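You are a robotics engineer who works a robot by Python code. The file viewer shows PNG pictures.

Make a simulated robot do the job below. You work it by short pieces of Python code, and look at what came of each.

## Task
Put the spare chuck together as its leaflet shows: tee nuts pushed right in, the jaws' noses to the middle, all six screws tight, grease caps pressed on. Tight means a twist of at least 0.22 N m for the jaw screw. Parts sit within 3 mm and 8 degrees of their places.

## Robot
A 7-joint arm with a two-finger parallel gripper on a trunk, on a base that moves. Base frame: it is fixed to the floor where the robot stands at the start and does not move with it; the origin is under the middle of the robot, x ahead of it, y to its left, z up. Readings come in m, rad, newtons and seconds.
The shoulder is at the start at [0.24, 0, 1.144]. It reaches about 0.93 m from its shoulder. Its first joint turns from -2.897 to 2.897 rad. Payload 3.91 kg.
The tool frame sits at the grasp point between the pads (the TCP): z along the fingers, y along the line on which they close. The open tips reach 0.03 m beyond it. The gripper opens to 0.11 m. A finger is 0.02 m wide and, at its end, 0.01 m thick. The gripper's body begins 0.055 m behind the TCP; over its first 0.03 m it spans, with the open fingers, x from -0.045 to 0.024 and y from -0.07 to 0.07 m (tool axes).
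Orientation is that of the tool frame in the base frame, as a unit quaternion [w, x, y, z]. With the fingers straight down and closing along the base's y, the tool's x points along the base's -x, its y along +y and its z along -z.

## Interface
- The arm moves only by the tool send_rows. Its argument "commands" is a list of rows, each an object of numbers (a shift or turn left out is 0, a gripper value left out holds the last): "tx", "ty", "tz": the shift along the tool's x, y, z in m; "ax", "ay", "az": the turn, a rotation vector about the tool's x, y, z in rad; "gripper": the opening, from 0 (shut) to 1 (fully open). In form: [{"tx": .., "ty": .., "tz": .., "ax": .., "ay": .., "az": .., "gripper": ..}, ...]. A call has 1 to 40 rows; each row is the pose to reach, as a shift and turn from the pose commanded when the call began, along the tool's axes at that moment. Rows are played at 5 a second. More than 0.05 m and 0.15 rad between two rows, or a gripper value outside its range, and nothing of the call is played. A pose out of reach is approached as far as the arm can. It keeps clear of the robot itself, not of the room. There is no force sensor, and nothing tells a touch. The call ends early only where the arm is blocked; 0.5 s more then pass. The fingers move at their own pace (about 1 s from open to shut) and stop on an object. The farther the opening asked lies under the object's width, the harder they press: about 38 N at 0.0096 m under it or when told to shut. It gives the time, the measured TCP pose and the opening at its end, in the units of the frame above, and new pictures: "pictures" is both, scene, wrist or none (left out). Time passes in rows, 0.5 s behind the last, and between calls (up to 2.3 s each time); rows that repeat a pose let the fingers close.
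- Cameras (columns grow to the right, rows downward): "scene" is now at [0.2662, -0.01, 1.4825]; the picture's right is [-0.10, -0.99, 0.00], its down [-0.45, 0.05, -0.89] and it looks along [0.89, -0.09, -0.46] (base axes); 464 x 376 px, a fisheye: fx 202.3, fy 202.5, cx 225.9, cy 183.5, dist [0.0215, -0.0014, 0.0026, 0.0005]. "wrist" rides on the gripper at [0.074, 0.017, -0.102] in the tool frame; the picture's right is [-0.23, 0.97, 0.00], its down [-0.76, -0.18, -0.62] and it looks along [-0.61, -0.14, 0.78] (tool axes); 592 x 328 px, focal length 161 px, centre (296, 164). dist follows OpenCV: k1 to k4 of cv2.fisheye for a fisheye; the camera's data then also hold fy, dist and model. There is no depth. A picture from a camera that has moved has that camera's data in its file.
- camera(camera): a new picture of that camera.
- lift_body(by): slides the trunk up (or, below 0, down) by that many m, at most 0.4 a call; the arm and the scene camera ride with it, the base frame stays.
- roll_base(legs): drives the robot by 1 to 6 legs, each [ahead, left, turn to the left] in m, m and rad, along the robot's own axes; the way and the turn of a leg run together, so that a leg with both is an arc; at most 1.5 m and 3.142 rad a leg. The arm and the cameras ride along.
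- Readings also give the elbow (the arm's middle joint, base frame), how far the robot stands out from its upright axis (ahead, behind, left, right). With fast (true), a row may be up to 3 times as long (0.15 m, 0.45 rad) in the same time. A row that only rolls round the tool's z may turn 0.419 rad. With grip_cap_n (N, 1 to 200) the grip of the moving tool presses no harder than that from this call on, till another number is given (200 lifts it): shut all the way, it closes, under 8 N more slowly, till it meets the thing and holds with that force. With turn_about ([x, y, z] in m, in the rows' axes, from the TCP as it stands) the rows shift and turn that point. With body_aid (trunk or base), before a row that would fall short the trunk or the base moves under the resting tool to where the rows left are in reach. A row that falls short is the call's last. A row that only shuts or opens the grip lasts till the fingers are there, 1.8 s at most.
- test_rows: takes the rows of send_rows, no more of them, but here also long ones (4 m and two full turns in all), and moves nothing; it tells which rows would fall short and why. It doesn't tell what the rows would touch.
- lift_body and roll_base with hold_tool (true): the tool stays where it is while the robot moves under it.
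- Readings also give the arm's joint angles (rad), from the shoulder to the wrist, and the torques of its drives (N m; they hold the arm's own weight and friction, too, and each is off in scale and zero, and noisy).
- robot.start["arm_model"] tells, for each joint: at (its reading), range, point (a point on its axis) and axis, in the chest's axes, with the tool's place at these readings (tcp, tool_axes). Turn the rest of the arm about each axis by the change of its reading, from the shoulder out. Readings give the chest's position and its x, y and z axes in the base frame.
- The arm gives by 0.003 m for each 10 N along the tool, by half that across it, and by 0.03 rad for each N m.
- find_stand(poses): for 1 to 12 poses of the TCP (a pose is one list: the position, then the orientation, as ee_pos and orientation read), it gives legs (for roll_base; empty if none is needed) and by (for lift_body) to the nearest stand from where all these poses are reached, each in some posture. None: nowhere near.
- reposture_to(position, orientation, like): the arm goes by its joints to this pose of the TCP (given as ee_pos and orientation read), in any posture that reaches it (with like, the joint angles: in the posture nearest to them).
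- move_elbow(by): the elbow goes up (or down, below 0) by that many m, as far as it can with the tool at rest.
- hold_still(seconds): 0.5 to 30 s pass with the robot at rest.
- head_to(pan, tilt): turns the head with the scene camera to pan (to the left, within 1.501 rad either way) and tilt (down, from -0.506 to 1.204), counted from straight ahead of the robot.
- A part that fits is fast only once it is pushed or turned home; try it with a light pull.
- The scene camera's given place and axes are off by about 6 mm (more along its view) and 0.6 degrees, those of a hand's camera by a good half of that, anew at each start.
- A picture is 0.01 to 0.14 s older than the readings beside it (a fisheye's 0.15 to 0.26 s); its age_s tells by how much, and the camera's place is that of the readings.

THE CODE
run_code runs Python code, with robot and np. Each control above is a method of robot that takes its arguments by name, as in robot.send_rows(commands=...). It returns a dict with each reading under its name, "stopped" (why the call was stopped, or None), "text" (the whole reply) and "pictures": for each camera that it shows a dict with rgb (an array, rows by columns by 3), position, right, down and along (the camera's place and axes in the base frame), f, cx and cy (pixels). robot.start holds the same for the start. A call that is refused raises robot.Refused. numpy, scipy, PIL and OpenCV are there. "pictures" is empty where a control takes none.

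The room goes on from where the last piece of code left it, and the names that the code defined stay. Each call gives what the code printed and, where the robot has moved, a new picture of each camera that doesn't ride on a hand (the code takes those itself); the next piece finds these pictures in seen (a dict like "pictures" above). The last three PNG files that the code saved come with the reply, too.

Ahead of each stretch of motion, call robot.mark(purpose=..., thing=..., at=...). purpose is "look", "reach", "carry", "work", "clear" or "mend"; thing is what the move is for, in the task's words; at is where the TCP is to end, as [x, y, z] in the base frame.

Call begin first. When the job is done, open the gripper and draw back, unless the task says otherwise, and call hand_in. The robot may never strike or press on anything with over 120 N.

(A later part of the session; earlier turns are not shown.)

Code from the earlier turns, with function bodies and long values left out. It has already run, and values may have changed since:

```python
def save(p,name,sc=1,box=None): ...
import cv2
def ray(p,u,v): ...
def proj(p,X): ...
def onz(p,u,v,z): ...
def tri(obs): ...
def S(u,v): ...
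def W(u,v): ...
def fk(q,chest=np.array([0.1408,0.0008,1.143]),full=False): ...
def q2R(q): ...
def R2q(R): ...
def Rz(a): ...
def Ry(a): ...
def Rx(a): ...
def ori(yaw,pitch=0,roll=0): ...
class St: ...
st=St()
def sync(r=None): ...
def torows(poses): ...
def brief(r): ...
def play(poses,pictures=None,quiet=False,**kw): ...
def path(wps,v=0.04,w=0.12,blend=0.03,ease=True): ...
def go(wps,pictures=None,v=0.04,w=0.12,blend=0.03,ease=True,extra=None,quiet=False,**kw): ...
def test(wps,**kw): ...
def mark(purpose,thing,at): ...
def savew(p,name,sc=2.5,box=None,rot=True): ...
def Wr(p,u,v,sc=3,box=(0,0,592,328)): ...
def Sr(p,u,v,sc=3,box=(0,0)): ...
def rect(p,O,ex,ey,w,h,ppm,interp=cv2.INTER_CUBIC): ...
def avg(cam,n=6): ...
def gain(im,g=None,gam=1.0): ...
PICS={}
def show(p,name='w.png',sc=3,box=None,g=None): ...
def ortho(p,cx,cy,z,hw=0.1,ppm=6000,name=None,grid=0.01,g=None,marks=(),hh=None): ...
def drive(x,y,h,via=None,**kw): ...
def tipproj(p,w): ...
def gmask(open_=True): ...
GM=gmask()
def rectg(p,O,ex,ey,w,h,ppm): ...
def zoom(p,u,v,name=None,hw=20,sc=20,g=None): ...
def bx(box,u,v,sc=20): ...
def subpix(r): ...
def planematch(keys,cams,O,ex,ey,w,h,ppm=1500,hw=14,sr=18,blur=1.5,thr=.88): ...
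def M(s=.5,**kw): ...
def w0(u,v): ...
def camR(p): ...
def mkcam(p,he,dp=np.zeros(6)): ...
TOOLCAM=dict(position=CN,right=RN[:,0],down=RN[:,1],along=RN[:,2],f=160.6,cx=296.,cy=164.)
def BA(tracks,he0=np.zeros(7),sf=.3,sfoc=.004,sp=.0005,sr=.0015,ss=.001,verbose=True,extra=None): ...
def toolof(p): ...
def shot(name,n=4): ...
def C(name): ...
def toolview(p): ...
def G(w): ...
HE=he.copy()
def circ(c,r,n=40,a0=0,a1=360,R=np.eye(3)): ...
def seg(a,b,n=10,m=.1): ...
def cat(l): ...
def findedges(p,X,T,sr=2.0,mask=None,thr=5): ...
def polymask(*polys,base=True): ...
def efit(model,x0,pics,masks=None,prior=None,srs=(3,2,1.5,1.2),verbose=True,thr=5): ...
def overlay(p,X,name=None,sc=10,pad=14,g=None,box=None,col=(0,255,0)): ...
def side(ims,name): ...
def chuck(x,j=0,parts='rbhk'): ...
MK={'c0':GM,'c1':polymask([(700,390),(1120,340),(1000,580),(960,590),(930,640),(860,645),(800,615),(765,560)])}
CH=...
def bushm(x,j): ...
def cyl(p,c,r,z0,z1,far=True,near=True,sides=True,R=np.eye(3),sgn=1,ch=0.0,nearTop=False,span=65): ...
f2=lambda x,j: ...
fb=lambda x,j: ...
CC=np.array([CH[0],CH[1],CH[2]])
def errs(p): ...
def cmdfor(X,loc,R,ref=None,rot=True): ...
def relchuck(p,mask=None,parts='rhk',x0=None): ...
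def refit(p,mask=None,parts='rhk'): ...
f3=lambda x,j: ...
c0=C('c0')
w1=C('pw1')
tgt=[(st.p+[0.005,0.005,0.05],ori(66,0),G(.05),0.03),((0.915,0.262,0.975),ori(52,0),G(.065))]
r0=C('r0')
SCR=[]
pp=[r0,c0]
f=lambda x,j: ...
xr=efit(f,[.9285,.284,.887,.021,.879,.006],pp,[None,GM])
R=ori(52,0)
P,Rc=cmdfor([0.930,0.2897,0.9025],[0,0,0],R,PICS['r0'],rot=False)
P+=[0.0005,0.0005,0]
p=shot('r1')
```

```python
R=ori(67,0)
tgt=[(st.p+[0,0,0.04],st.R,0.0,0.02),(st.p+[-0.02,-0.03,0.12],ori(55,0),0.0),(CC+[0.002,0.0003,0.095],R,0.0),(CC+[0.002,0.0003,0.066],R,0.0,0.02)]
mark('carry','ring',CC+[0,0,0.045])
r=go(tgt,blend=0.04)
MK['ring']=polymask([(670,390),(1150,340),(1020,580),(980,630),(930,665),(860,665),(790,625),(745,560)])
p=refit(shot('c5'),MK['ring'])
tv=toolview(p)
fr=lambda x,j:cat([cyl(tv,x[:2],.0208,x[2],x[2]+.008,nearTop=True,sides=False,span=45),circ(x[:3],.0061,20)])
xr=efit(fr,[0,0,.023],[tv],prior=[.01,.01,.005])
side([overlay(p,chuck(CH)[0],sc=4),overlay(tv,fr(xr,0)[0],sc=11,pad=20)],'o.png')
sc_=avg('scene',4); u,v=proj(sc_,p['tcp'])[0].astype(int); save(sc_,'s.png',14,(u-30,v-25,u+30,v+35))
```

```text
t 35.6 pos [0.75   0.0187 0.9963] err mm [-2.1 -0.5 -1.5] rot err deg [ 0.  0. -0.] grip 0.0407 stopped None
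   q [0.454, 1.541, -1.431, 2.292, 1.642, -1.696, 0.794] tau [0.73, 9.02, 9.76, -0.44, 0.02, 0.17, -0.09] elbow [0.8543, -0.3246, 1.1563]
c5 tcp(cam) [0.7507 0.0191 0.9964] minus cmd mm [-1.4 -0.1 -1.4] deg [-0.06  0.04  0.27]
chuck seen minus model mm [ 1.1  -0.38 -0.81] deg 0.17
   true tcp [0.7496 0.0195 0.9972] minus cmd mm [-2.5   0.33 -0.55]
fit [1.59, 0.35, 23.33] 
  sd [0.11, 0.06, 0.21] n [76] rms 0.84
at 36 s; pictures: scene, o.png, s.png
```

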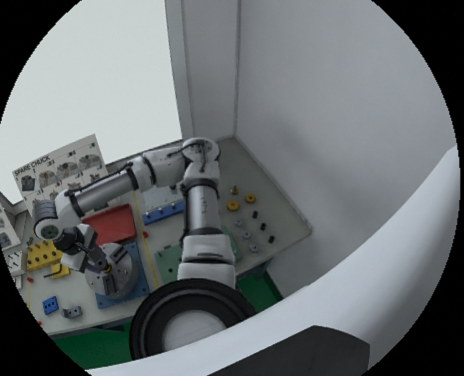

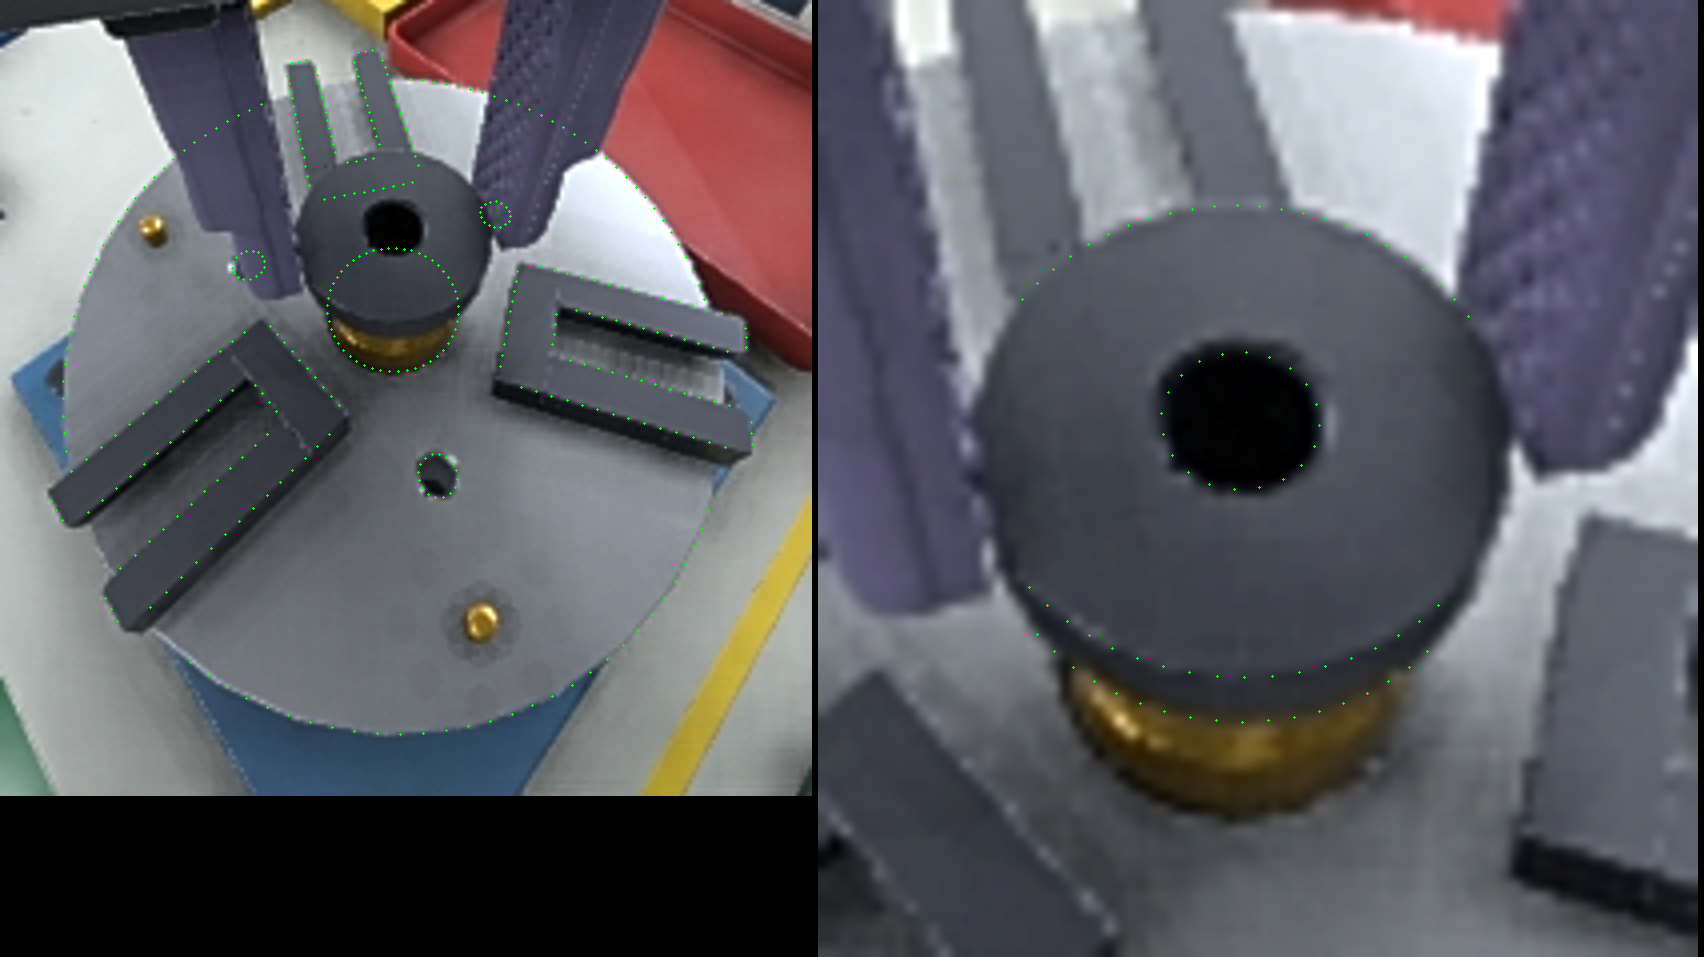

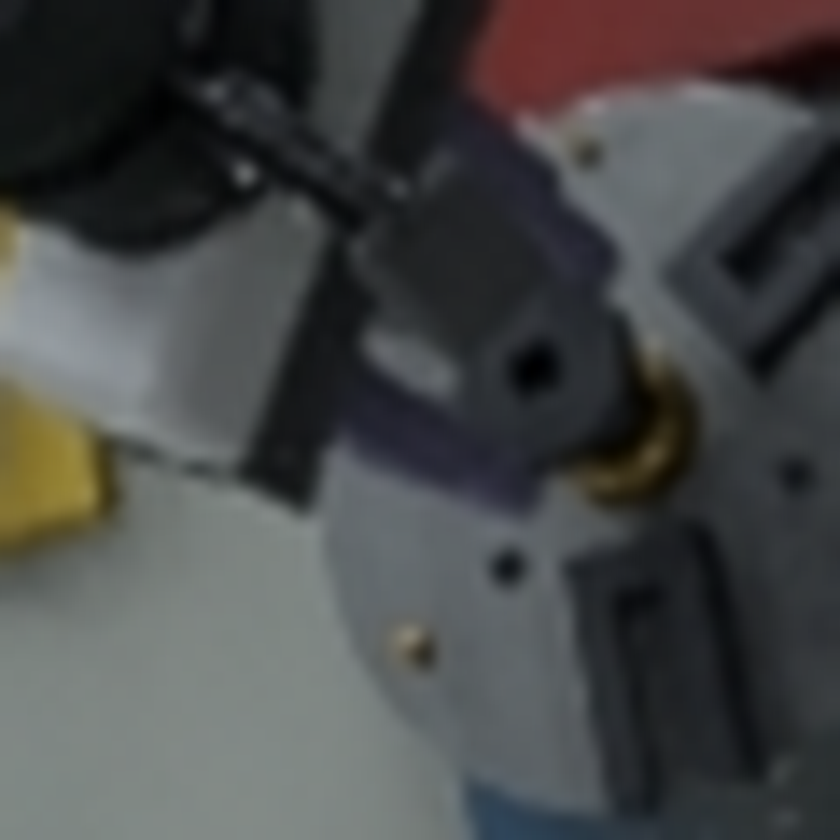

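```python
loc=np.array([xr[0],xr[1],xr[2]+.008])
def align(p,loc,X):
    "xy shift of the command that brings the held point over X"
    d=np.array(X)[:2]-(p['tcp']+p['R']@np.array(loc))[:2]; print('shift mm',np.round(d*1e3,2)); return np.r_[d,0]
def down(P,zs,g=None,R=None): return [(np.array([P[0],P[1],z]),st.R if R is None else R,g) for z in zs]
P=st.p+align(p,loc,CC)
r=play(down(P,[0.994,0.990,0.986,0.982,0.978,0.976],0.))
p=refit(shot('c6'),MK['ring']); tv=toolview(p); xr2=efit(fr,xr,[tv],prior=[.01,.01,.005]); align(p,xr2+[0,0,.008],CC);
```

```text
shift mm [1.46 0.74]
t 37.7 pos [0.7527 0.0186 0.9761] err mm [-0.8 -1.3  0.1] rot err deg [ 0.03  0.16 -0.  ] grip 0.0407 stopped None
   q [0.456, 1.511, -1.482, 2.292, 1.587, -1.676, 0.785] tau [0.0, 9.5, 10.05, -0.56, 0.1, -0.09, -0.04] elbow [0.8541, -0.3259, 1.1407]
c6 tcp(cam) [0.7517 0.0204 0.9763] minus cmd mm [-1.8  0.5  0.3] deg [0.01 0.02 0.16]
chuck seen minus model mm [ 0.51 -0.02  0.22] deg 0.07
   true tcp [0.7512 0.0205 0.9761] minus cmd mm [-2.31  0.56  0.07]
fit [1.87, 0.5, 22.62] 
  sd [0.12, 0.06, 0.22] n [75] rms 1.0
shift mm [ 0.05 -0.07]
at 38 s; pictures: scene
```

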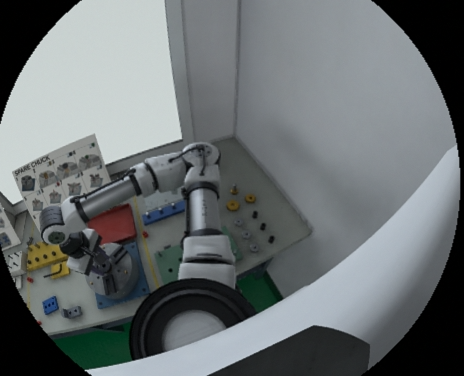

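```python
mark('clear','ring',st.p+[0,0,.015])
r=play([(st.p,st.R,G(.05)),(st.p+[0,0,.005],st.R,G(.05)),(st.p+[0,0,.015],st.R,G(.05))])
MK['o50']=polymask([(640,400),(770,385),(820,600),(770,620),(730,580)],[(980,350),(1160,335),(1040,560),(985,575),(960,520)])
p=refit(shot('c7'),MK['o50'])
f3=lambda x,j:cat([cyl(p,x[:2],.0208,x[2],x[2]-.008,sides=False,nearTop=True),circ(x[:3],.0061,20)])
x=efit(f3,[CC[0],CC[1],.9495],[p])
overlay(p,f3(x,0)[0],'o.png',sc=8,pad=40);
r1=C('r1'); pp=[r0,r1]
f=lambda x,j:cyl(pp[j],x[:2],x[3],x[2],.8733,nearTop=True,sides=False)
xp=efit(f,[.939,.2245,.8832,.0115],pp)
side([overlay(pp[j],f(xp,j)[0],sc=14,g=1.3) for j in (0,1)],'t.png')
```

```text
t 39.1 pos [0.7529 0.0175 0.9908] err mm [-0.6 -2.4 -0.2] rot err deg [ 0.  0. -0.] grip 0.0497 stopped None
   q [0.456, 1.527, -1.443, 2.292, 1.623, -1.695, 0.789] tau [0.53, 9.09, 9.16, -0.46, 0.05, 0.0, -0.06] elbow [0.8568, -0.3261, 1.1449]
c7 tcp(cam) [0.7518 0.019  0.9911] minus cmd mm [-1.7 -0.9  0.1] deg [-0.04 -0.01  0.13]
chuck seen minus model mm [ 0.93 -0.58 -0.18] deg 0.09
   true tcp [0.7509 0.0196 0.9912] minus cmd mm [-2.64 -0.29  0.24]
fit [750.51, 19.77, 948.76] 
  sd [0.1, 0.12, 0.29] n [77] rms 1.03
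fit [938.2, 224.86, 883.91, 11.26] 
  sd [0.11, 0.06, 0.22, 0.05] n [59, 48] rms 1.33
at 39 s; pictures: scene, o.png, t.png
```

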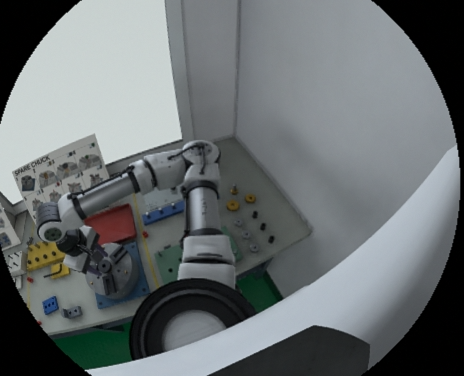

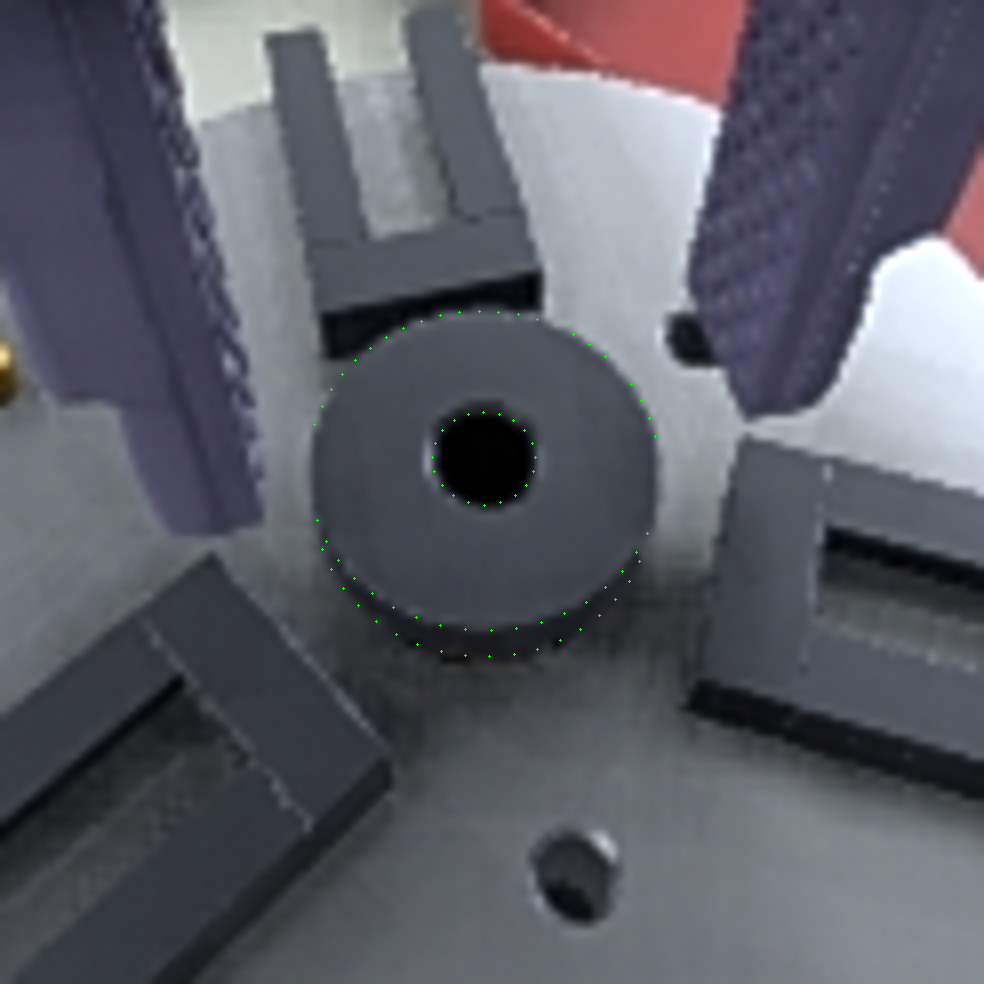

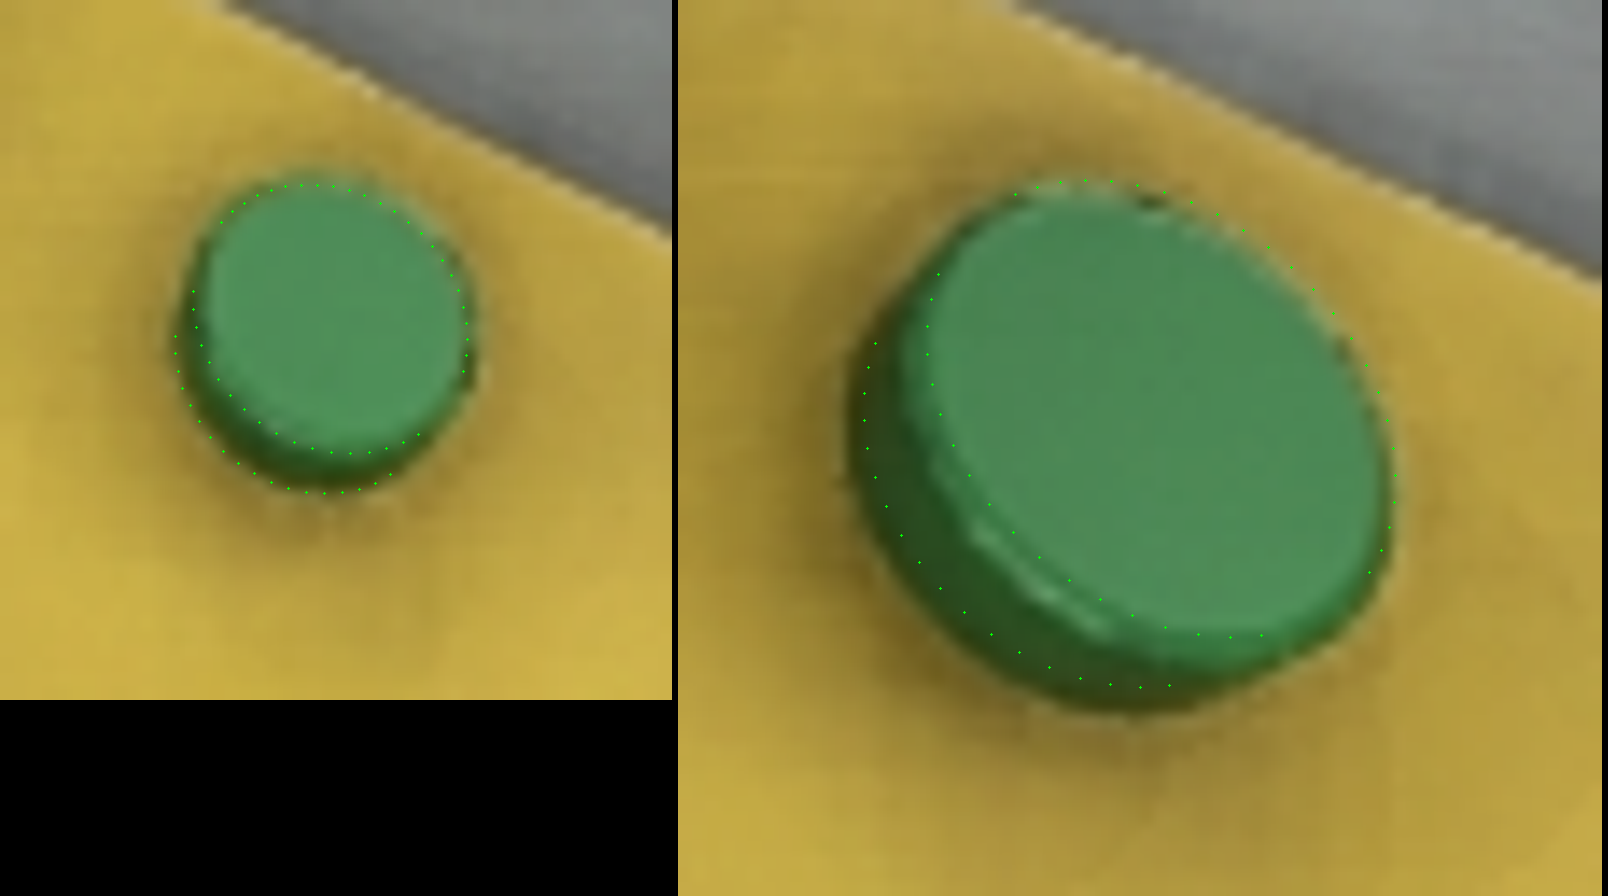

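```python
R=ori(52,0); P=np.array([0.938,0.2248,0.9052])+[0.001,0.0004,0]
mark('reach','green plug',P)
r=go([(st.p+[0.012,0.012,0.025],ori(66,0),G(.05),0.03),(P+[-0.01,-0.01,0.085],R,G(.042)),(P+[0,0,0.025],R,G(.04),0.03),(P,R,G(.04),0.015)],blend=0.04,extra=[(P,R,0.0)])
p=shot('r2'); show(p,box=(200,70,400,220),sc=7)
```

```text
t 42.8 pos [0.9368 0.2244 0.9051] err mm [-2.2 -0.8 -0.1] rot err deg [0.05 0.15 0.21] grip 0.0224 stopped None
   q [-0.108, 1.464, -1.557, 1.171, 1.47, -1.543, 0.492] tau [0.03, 14.88, 10.0, 0.48, 0.13, 0.02, -0.04] elbow [0.8412, -0.1253, 1.1261]
r2 tcp(cam) [0.9375 0.2243 0.9051] minus cmd mm [-1.5 -0.9 -0.1] deg [-0.02  0.07  0.16]
at 43 s; pictures: scene, w.png
```

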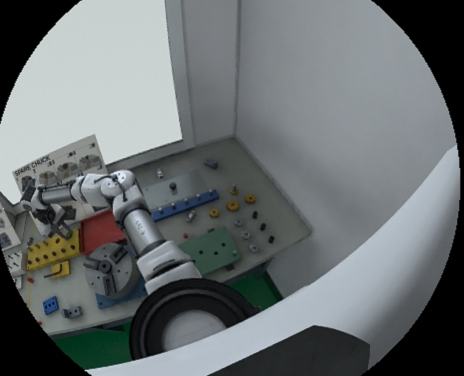

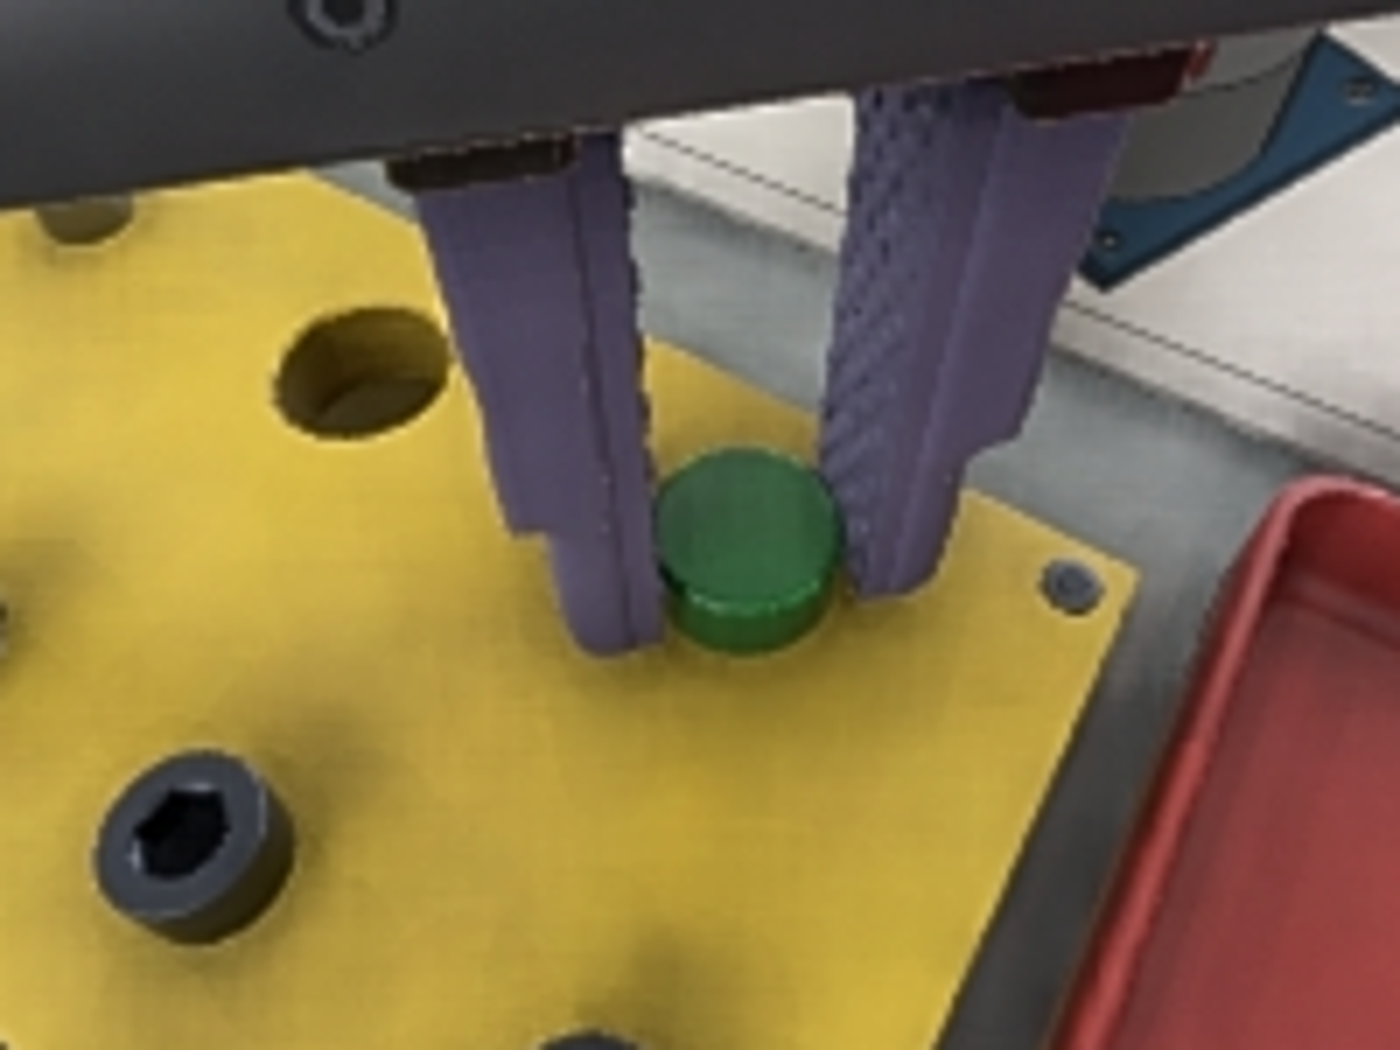

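```python
R=ori(67,0); T=np.array([0.7528,0.0197,1.002])
tgt=[(st.p+[0,0,0.04],st.R,0.0,0.02),(st.p+[-0.025,-0.025,0.125],ori(55,0),0.0),(T+[0,0,0.03],R,0.0),(T,R,0.0,0.02)]
mark('carry','green plug',CC+[0,0,0.05])
r=go(tgt,blend=0.04)
def hmask(w,extra=()):
    "masks the fingers at opening w, and what is between them"
    tc=mkcam(TOOLCAM,HE); m=polymask()
    for s in(1,-1):
        pts=np.array([[x,s*(w/2+y),z] for x in(-.0115,.0115) for y,z in[(-.001,.031),(.011,.031),(.017,.01),(.024,-.05),(-.001,-.05)]])
        cv2.fillConvexPoly(m,cv2.convexHull(np.round(proj(tc,pts)).astype(np.int32)),0)
    for (r_,z0,z1) in extra:
        pts=np.vstack([circ([0,0,z0],r_)[0],circ([0,0,z1],r_)[0]])
        cv2.fillConvexPoly(m,cv2.convexHull(np.round(proj(tc,pts)).astype(np.int32)),0)
    return cv2.erode(m,np.ones((3,3)))
def wmask(p,m,cyls):
    m=m.copy()
    for (c,r_,z0,z1) in cyls:
        pts=np.vstack([circ([c[0],c[1],z0],r_)[0],circ([c[0],c[1],z1],r_)[0]])
        if (((pts-p['position'])@p['along'])>0.01).all(): cv2.fillConvexPoly(m,cv2.convexHull(np.round(proj(p,pts)).astype(np.int32)),0)
    return m
OCC=[(CC,.023,.932,.95)]
p=shot('c8'); p=refit(p,wmask(p,hmask(.0224,[(.013,.018,.045)]),OCC))
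tv=toolview(p)
fp=lambda x,j:cyl(tv,x[:2],.0114,x[2]+.0005,x[3],sides=False,span=55)
xp=efit(fp,[0,0,.0205,.032],[tv],prior=[.01,.01,.001,.001])
fq=lambda x,j:cyl(p,x[:2],.0208,.949,.941,far=False,sides=False,nearTop=True,span=80)
xq=efit(fq,[.7503,.0193],[p],[hmask(.0224,[(.013,.018,.035)])])
side([overlay(p,fq(xq,0)[0],sc=10,pad=35),overlay(tv,fp(xp,0)[0],sc=14,pad=20)],'o.png')
```

```text
t 46.0 pos [0.7531 0.0173 1.0018] err mm [ 0.3 -2.4 -0.2] rot err deg [-0.1  -0.06 -0.  ] grip 0.0224 stopped None
   q [0.461, 1.595, -1.452, 2.29, 1.667, -1.646, 0.787] tau [0.76, 9.04, 9.81, -0.65, 0.03, 0.1, -0.08] elbow [0.8566, -0.3275, 1.1755]
c8 tcp(cam) [0.7515 0.0186 1.0015] minus cmd mm [-1.3 -1.1 -0.5] deg [-0.15 -0.09  0.1 ]
chuck seen minus model mm [ 0.61 -0.43 -0.56] deg 0.17
   true tcp [0.7509 0.019  1.0021] minus cmd mm [-1.9  -0.66  0.07]
fit [1.01, 0.37, 19.54, 32.97] 
  sd [0.37, 0.14, 0.52, 0.83] n [40] rms 1.19
fit [750.47, 19.5] 
  sd [0.08, 0.09] n [24] rms 0.96
at 46 s; pictures: scene, o.png
```

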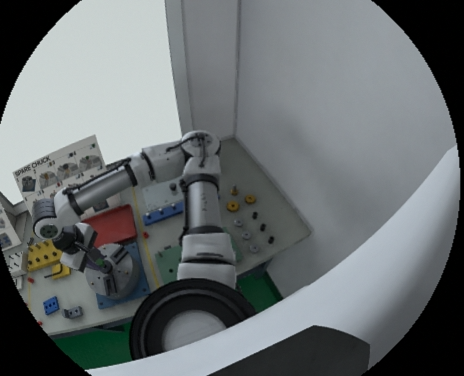

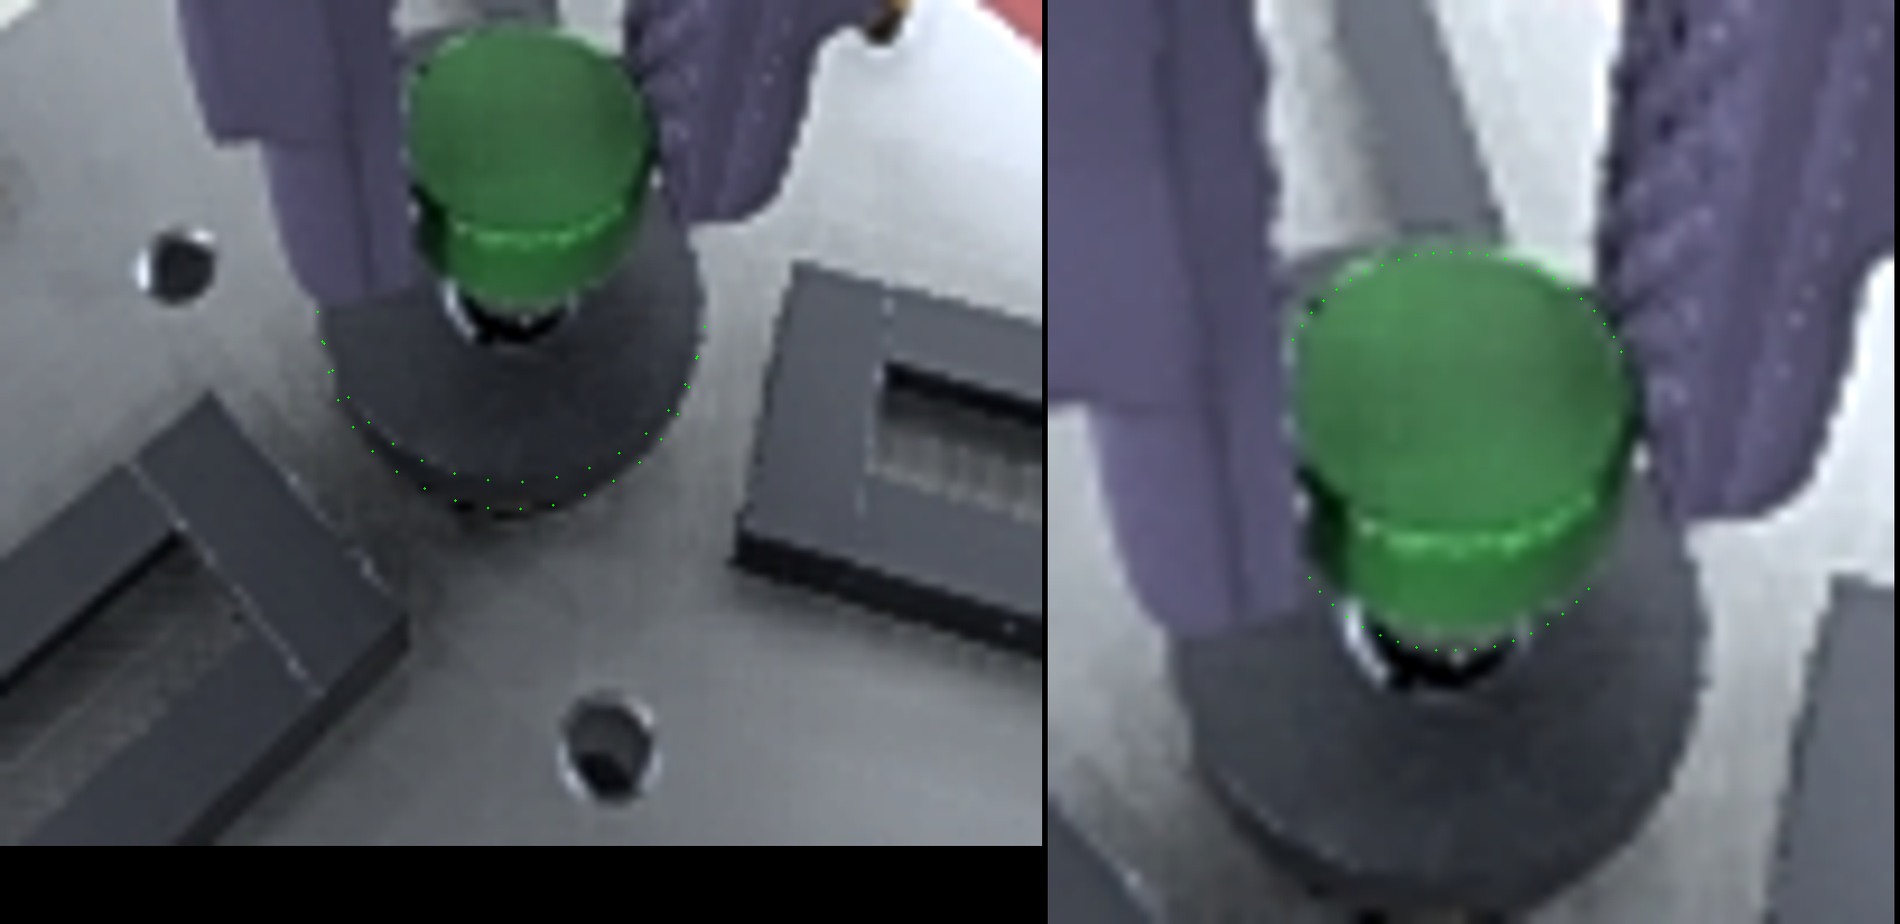

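```python
loc=np.array([0.0008,0.0003,0.045])
P=st.p+align(p,loc,[0.7504,0.0194])
r=play(down(P,[0.999,0.995,0.991,0.987,0.983,0.980,0.979],0.))
p=shot('c9'); p=refit(p,wmask(p,hmask(.0224,[(.013,.018,.045)]),OCC))
tv=toolview(p); xp2=efit(fp,[0,0,.0205,.032],[tv],prior=[.01,.01,.001,.001])
overlay(p,fq(xq,0)[0],'o.png',sc=10,pad=35);
```

```text
shift mm [0.01 1.1 ]
t 47.6 pos [0.7513 0.0195 0.9816] err mm [-1.5 -1.3  2.6] rot err deg [ 0.06 -0.1  -0.  ] grip 0.0224 stopped None
   q [0.459, 1.566, -1.506, 2.293, 1.609, -1.623, 0.789] tau [0.1, 8.52, 8.32, -0.72, 0.04, 0.07, -0.09] elbow [0.8547, -0.3269, 1.1673]
c9 tcp(cam) [0.7508 0.0202 0.9804] minus cmd mm [-2.1 -0.6  1.4] deg [-0.08  0.01  0.15]
chuck seen minus model mm [-0.   -0.29 -0.35] deg 0.19
   true tcp [0.7508 0.0205 0.9807] minus cmd mm [-2.05 -0.34  1.75]
fit [0.25, 0.11, 18.3, 32.79] 
  sd [0.37, 0.13, 0.52, 0.82] n [40] rms 1.0
at 48 s; pictures: scene, o.png
```

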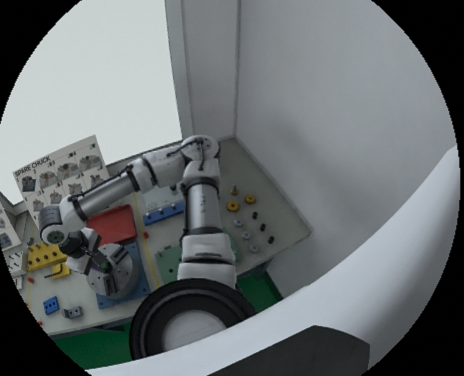

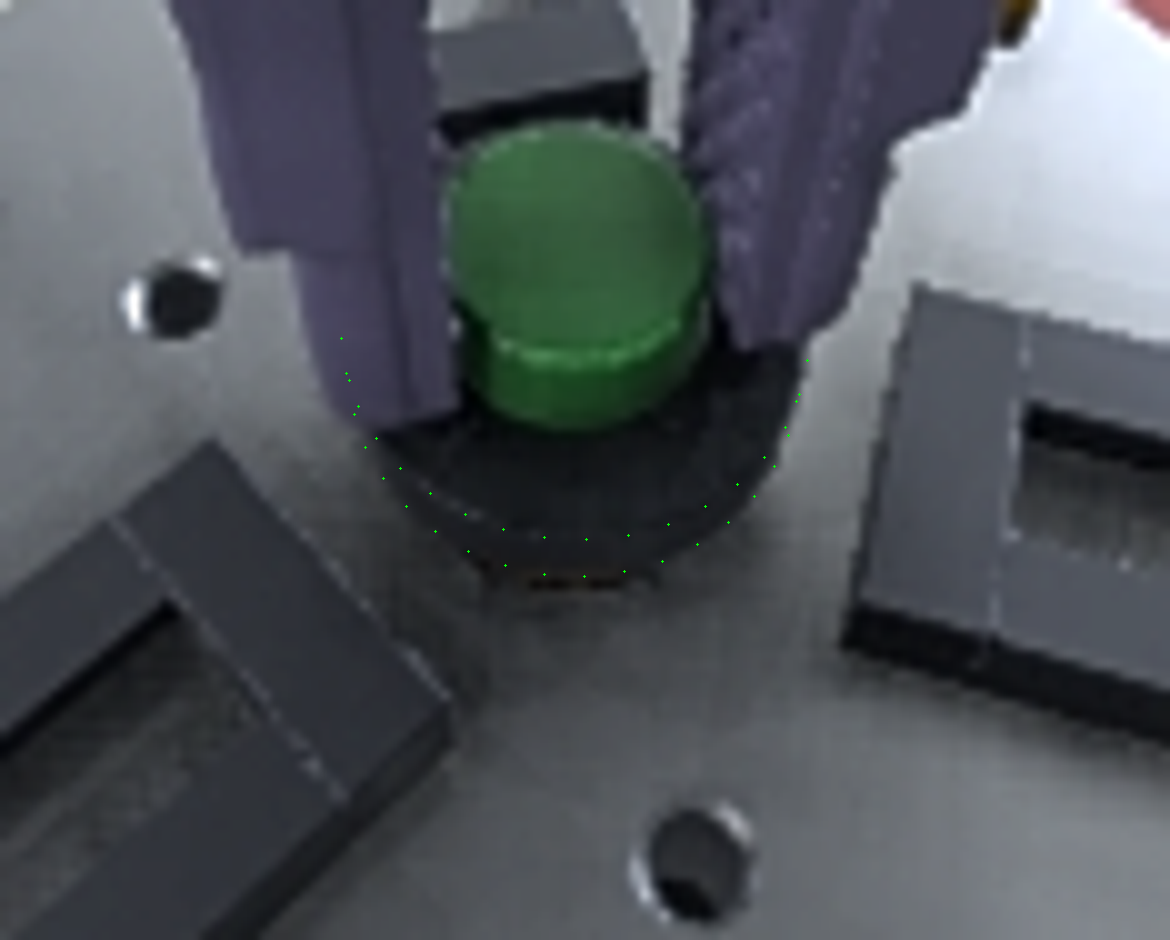

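```python
mark('clear','green plug',st.p+[0,0,.06])
P=st.p.copy()
r=play([(P+[0,0,.001],st.R,G(.034))]+[(P+[0,0,.006],st.R,G(.036)),(P+[0.002,0,.022],ori(65,0),G(.036)),(P+[0.006,0,.045],ori(60,0),G(.036)),(P+[0.01,0,.06],ori(55,0),G(.036))])
p=shot('c10'); show(p,'w2.png',box=(200,30,400,180),sc=6)
mark('reach','pins',(0.617,0.43,1.04))
SID=2
r=drive(0.122,0.141,0.122)
p=shot('a0'); show(p)
```

```text
t 49.7 pos [0.7627 0.019  1.0388] err mm [-0.1 -1.8 -0.2] rot err deg [ 0.05 -0.1  -0.23] grip 0.0354 stopped None
   q [0.461, 1.648, -1.368, 2.244, 1.756, -1.679, 0.969] tau [0.13, 9.25, 9.6, -1.45, 0.07, 0.02, -0.07] elbow [0.855, -0.3292, 1.1975]
c10 tcp(cam) [0.7626 0.0218 1.0387] minus cmd mm [-0.3  1.  -0.3] deg [ 0.03 -0.14 -0.27]
time: 53.8
ee_pos: [0.6173, 0.4297, 1.0381]
orientation: [0.001, -0.46, 0.888, 0.0]
grip_width: 0.0354
joint angles: [0.461, 1.648, -1.368, 2.246, 1.756, -1.679, 0.97]
joint torques: [0.35, 9.08, 9.71, -1.44, 0.04, 0.02, -0.05]
elbow: [0.713, 0.0825, 1.1953]
trunk travel left (down, up): [-0.678, 0.004]
robot x, y, heading: [0.1234, 0.1428, 0.123]
stands out: [0.639, 0.34, 0.34, 0.34]
chest position: [0.2596, 0.1572, 1.1631]
chest axes: [[0.9925, 0.1224, 0.0001], [-0.1224, 0.9925, -0.0002], [-0.0001, 0.0001, 1.0]]
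head pan, tilt: [-0.45, 0.848]
a0 tcp(cam) [0.6172 0.4314 1.0381] minus cmd mm [-0.1  1.7 -0. ] deg [-0.09  0.09  0.04]
at 54 s; pictures: scene, w2.png, w.png
```

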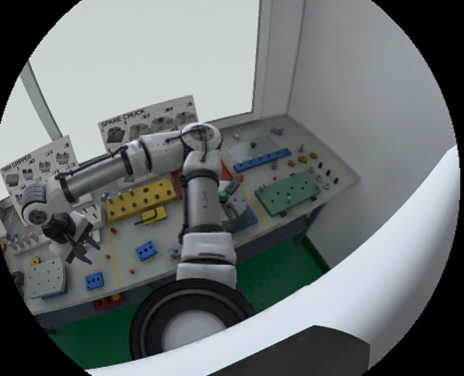

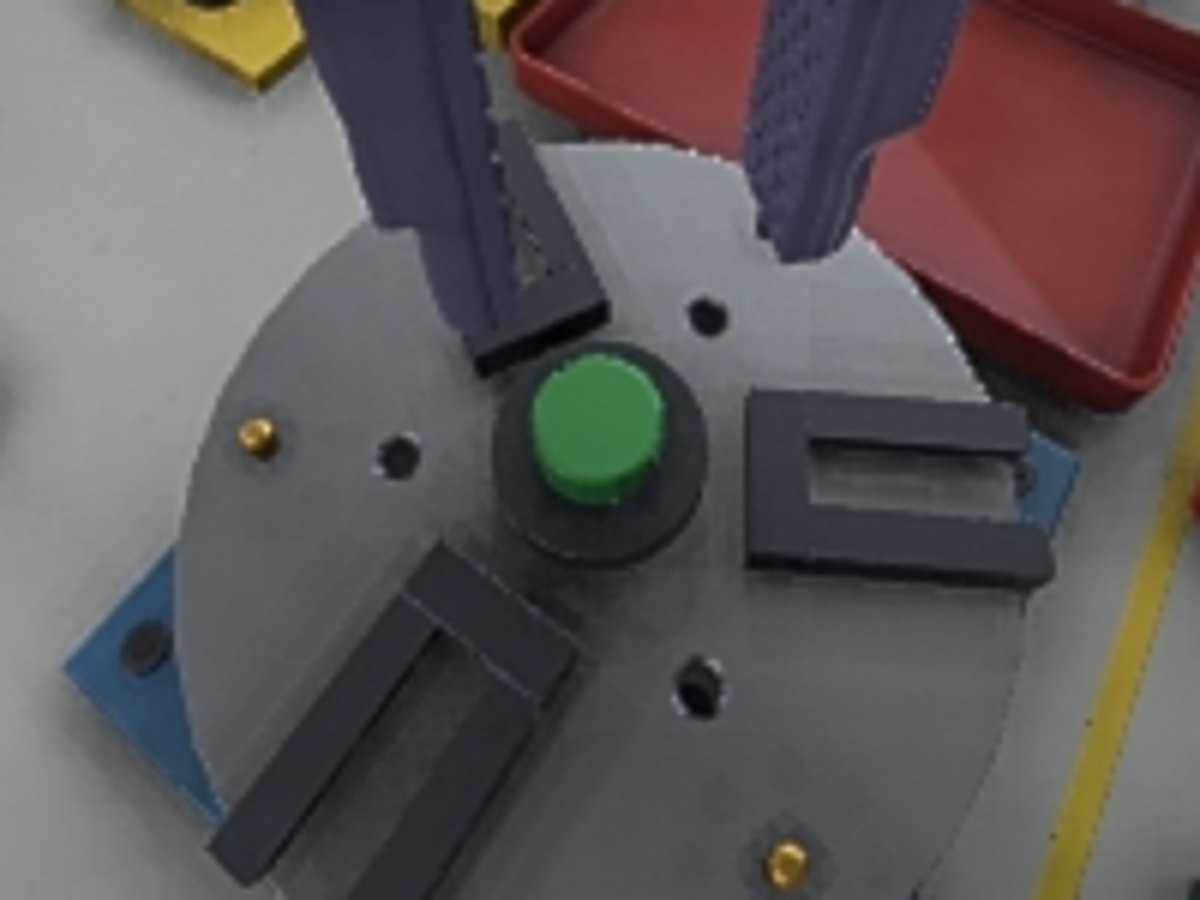

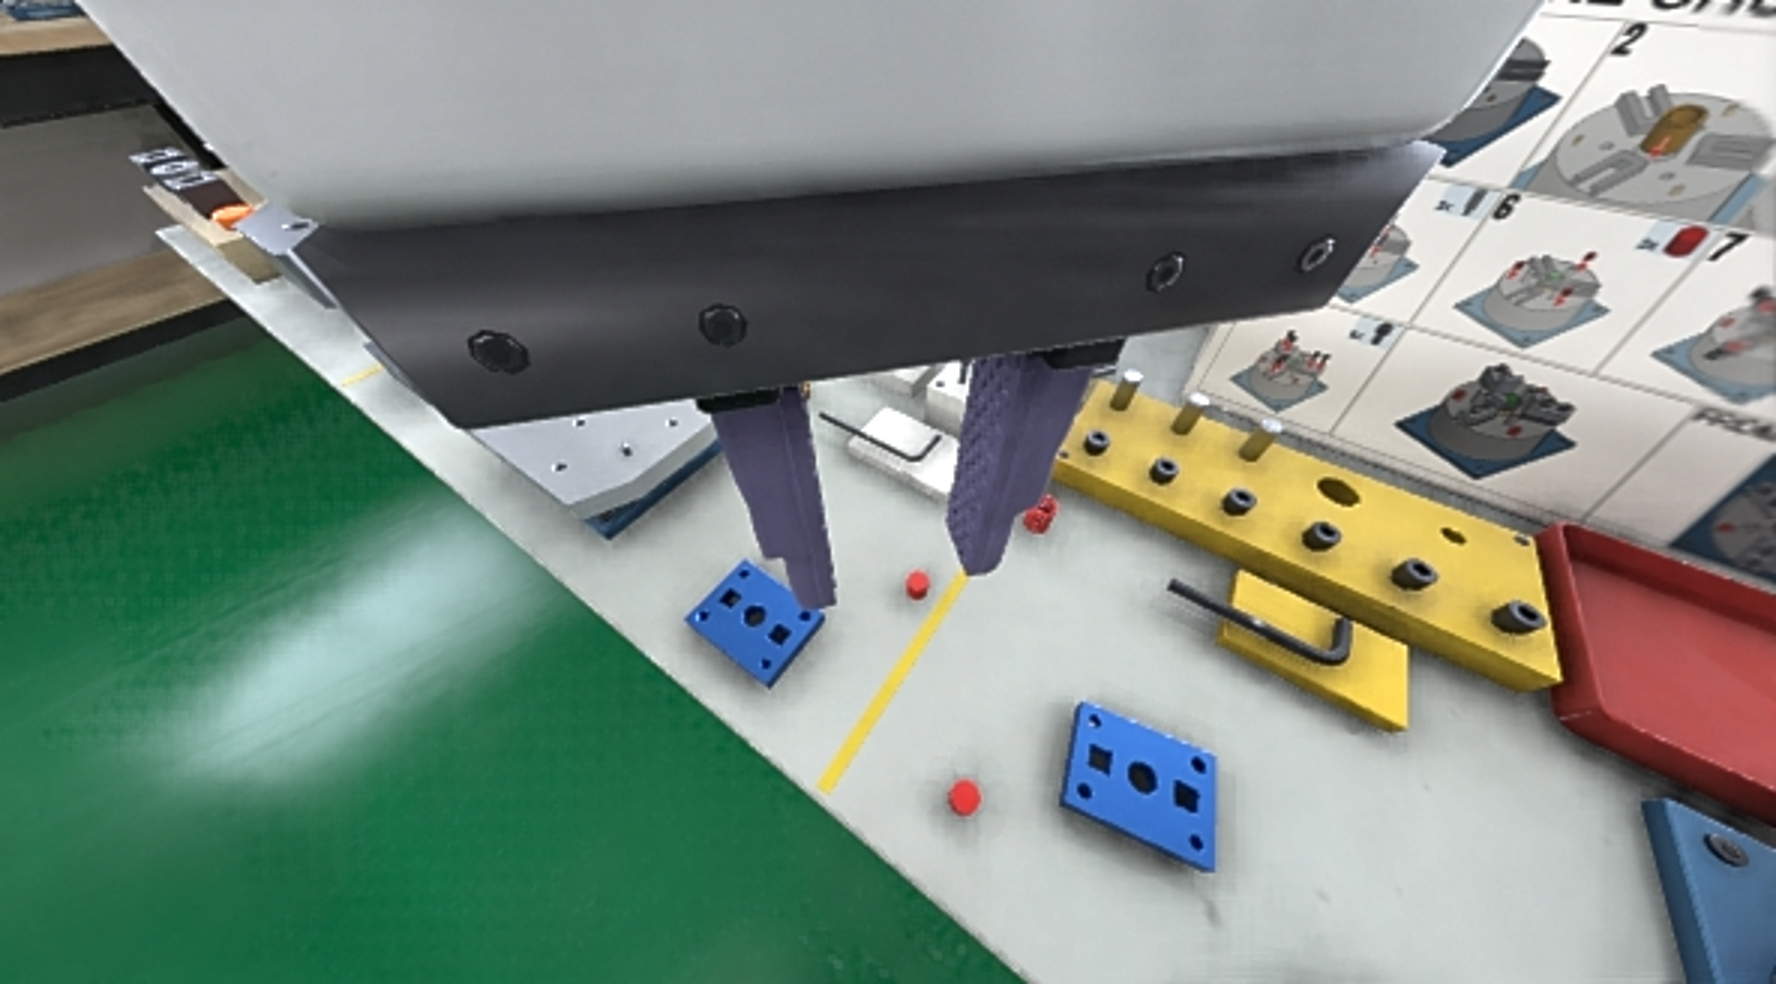

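```python
a0=C('a0'); PIN=[]
for a,b in [((282,513),(1270,426)),((176,537),(1196,400)),((62,562),(1132,375))]:
    t=tri([Wr(c0,*a),Wr(a0,*b)]); print('pin',t); PIN.append(t[0])
print('cap1',tri([Wr(a0,965,795),Wr(C('pw0'),*w0(880,361))]))
print('cap2',tri([Wr(a0,918,580),Wr(r0,30,803)]))
print('rackscrew',tri([Wr(a0,1522,540),Wr(r0,1101,669)]))
R=ori(7,0); P=PIN[0]+[-0.012,0,0.062]
mark('reach','pin',PIN[0]+[0,0,0.016])
r=go([(P,R,G(.032))])
p=shot('p0'); show(p)
```

```text
pin (array([0.9223, 0.3489, 0.9025]), [0.00031519381540038465, 0.0003151938153999906])
pin (array([0.9155, 0.3972, 0.9028]), [0.000523905565831426, 0.0005239055658315077])
pin (array([0.9086, 0.4438, 0.9045]), [0.00014982433318392084, 0.00014982433318349081])
cap1 (array([0.6114, 0.3772, 0.858 ]), [2.4207060771842335e-05, 2.4207060771767596e-05])
cap2 (array([0.6834, 0.4663, 0.8651]), [0.00020250237305945878, 0.00020250237305943588])
rackscrew (array([0.9629, 0.1916, 0.873 ]), [0.0001607700032104329, 0.00016077000321039386])
t 56.2 pos [0.9106 0.3494 0.9647] err mm [0.3 0.5 0.2] rot err deg [-0.02  0.34 -0.  ] grip 0.0325 stopped None
   q [0.545, 1.607, -1.548, 1.47, 1.609, -1.6, 0.927] tau [0.61, 13.09, 10.81, -0.25, 0.04, 0.15, -0.02] elbow [0.7036, 0.0544, 1.1595]
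p0 tcp(cam) [0.9115 0.3493 0.964 ] minus cmd mm [ 1.2  0.5 -0.5] deg [-0.    0.4   0.08]
at 56 s; pictures: scene, w.png
```

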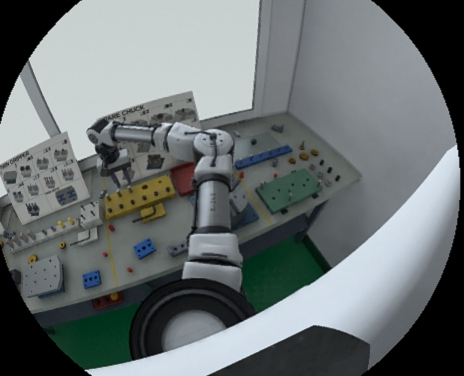

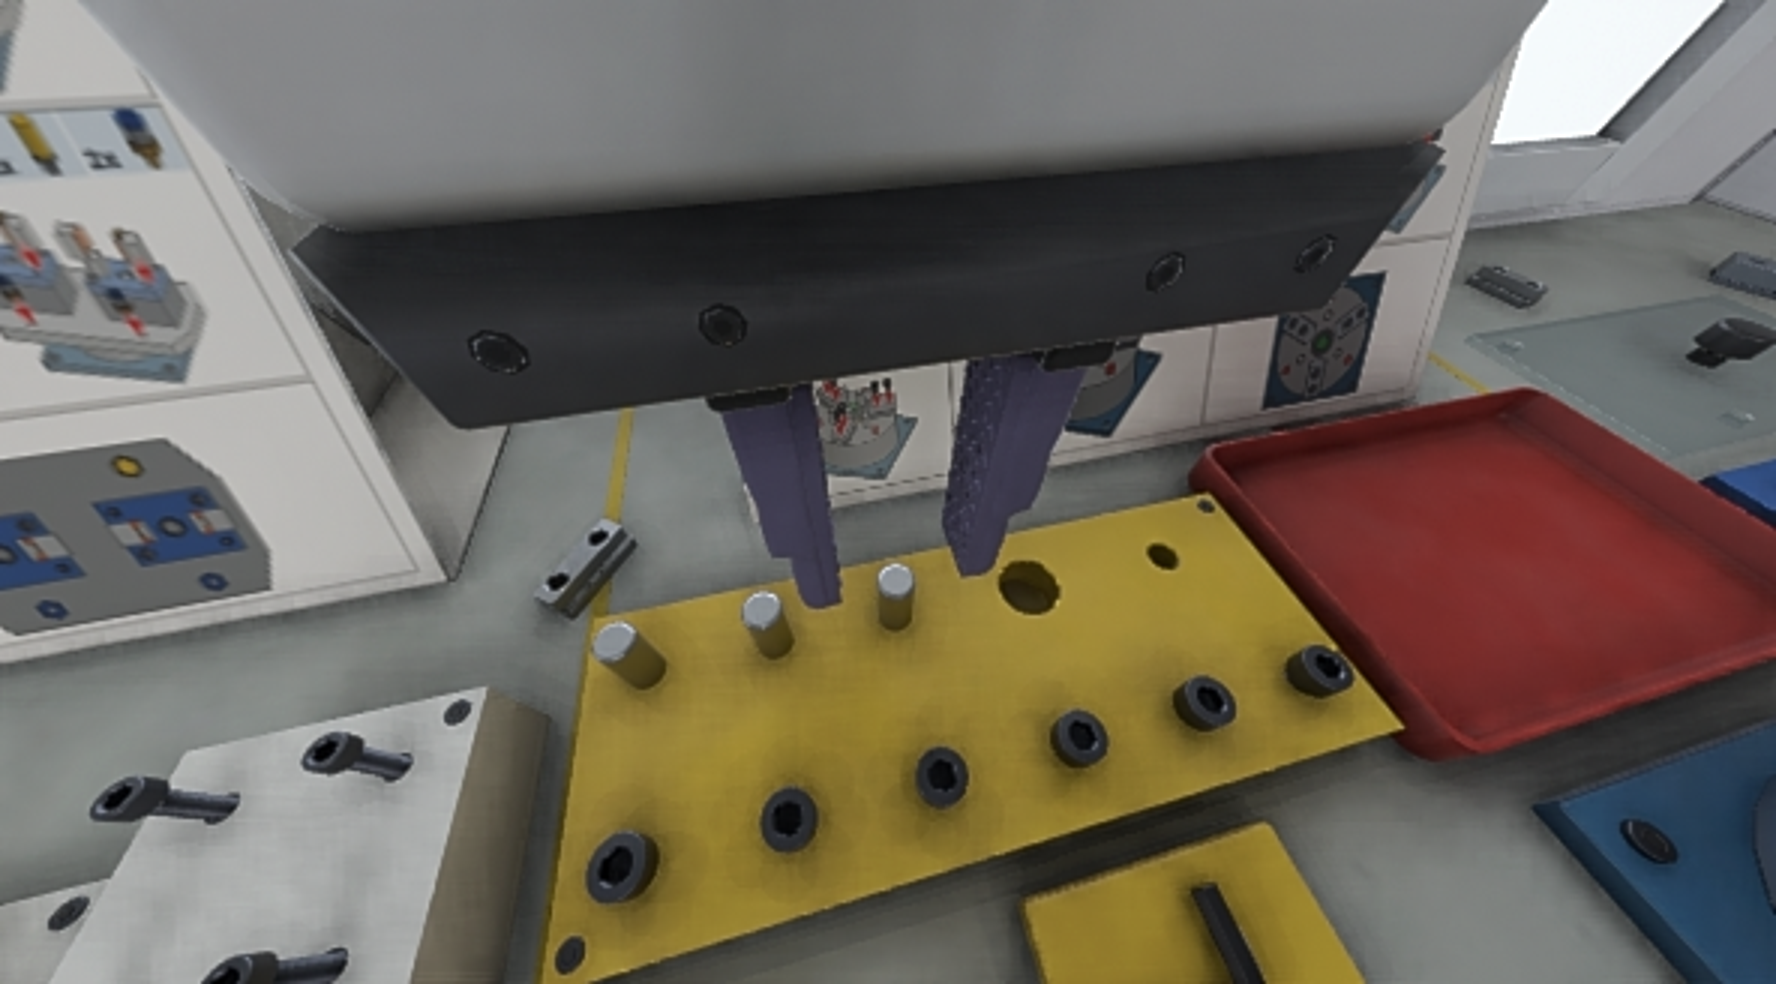

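```python
p0=C('p0'); pp=[p0,a0,c0]; ims=[]
for i in range(3):
    f=lambda x,j:cyl(pp[j],x[:2],x[3],x[2],.8733)
    x=efit(f,[*PIN[i][:2],.903,.0065],pp); PIN[i]=x[:3]
    ims.append(overlay(p0,f(x,0)[0],sc=14,g=1.6,pad=8))
side(ims,'t.png')
```

```text
fit [921.8, 347.27, 904.59, 6.22] 
  sd [0.08, 0.06, 0.12, 0.05] n [57, 58, 50] rms 1.1
fit [914.97, 395.07, 905.25, 5.78] 
  sd [0.07, 0.07, 0.13, 0.05] n [52, 58, 47] rms 1.14
fit [909.88, 442.57, 902.48, 6.78] 
  sd [0.07, 0.07, 0.17, 0.05] n [58, 58, 27] rms 0.98
at 56 s; pictures: t.png
```

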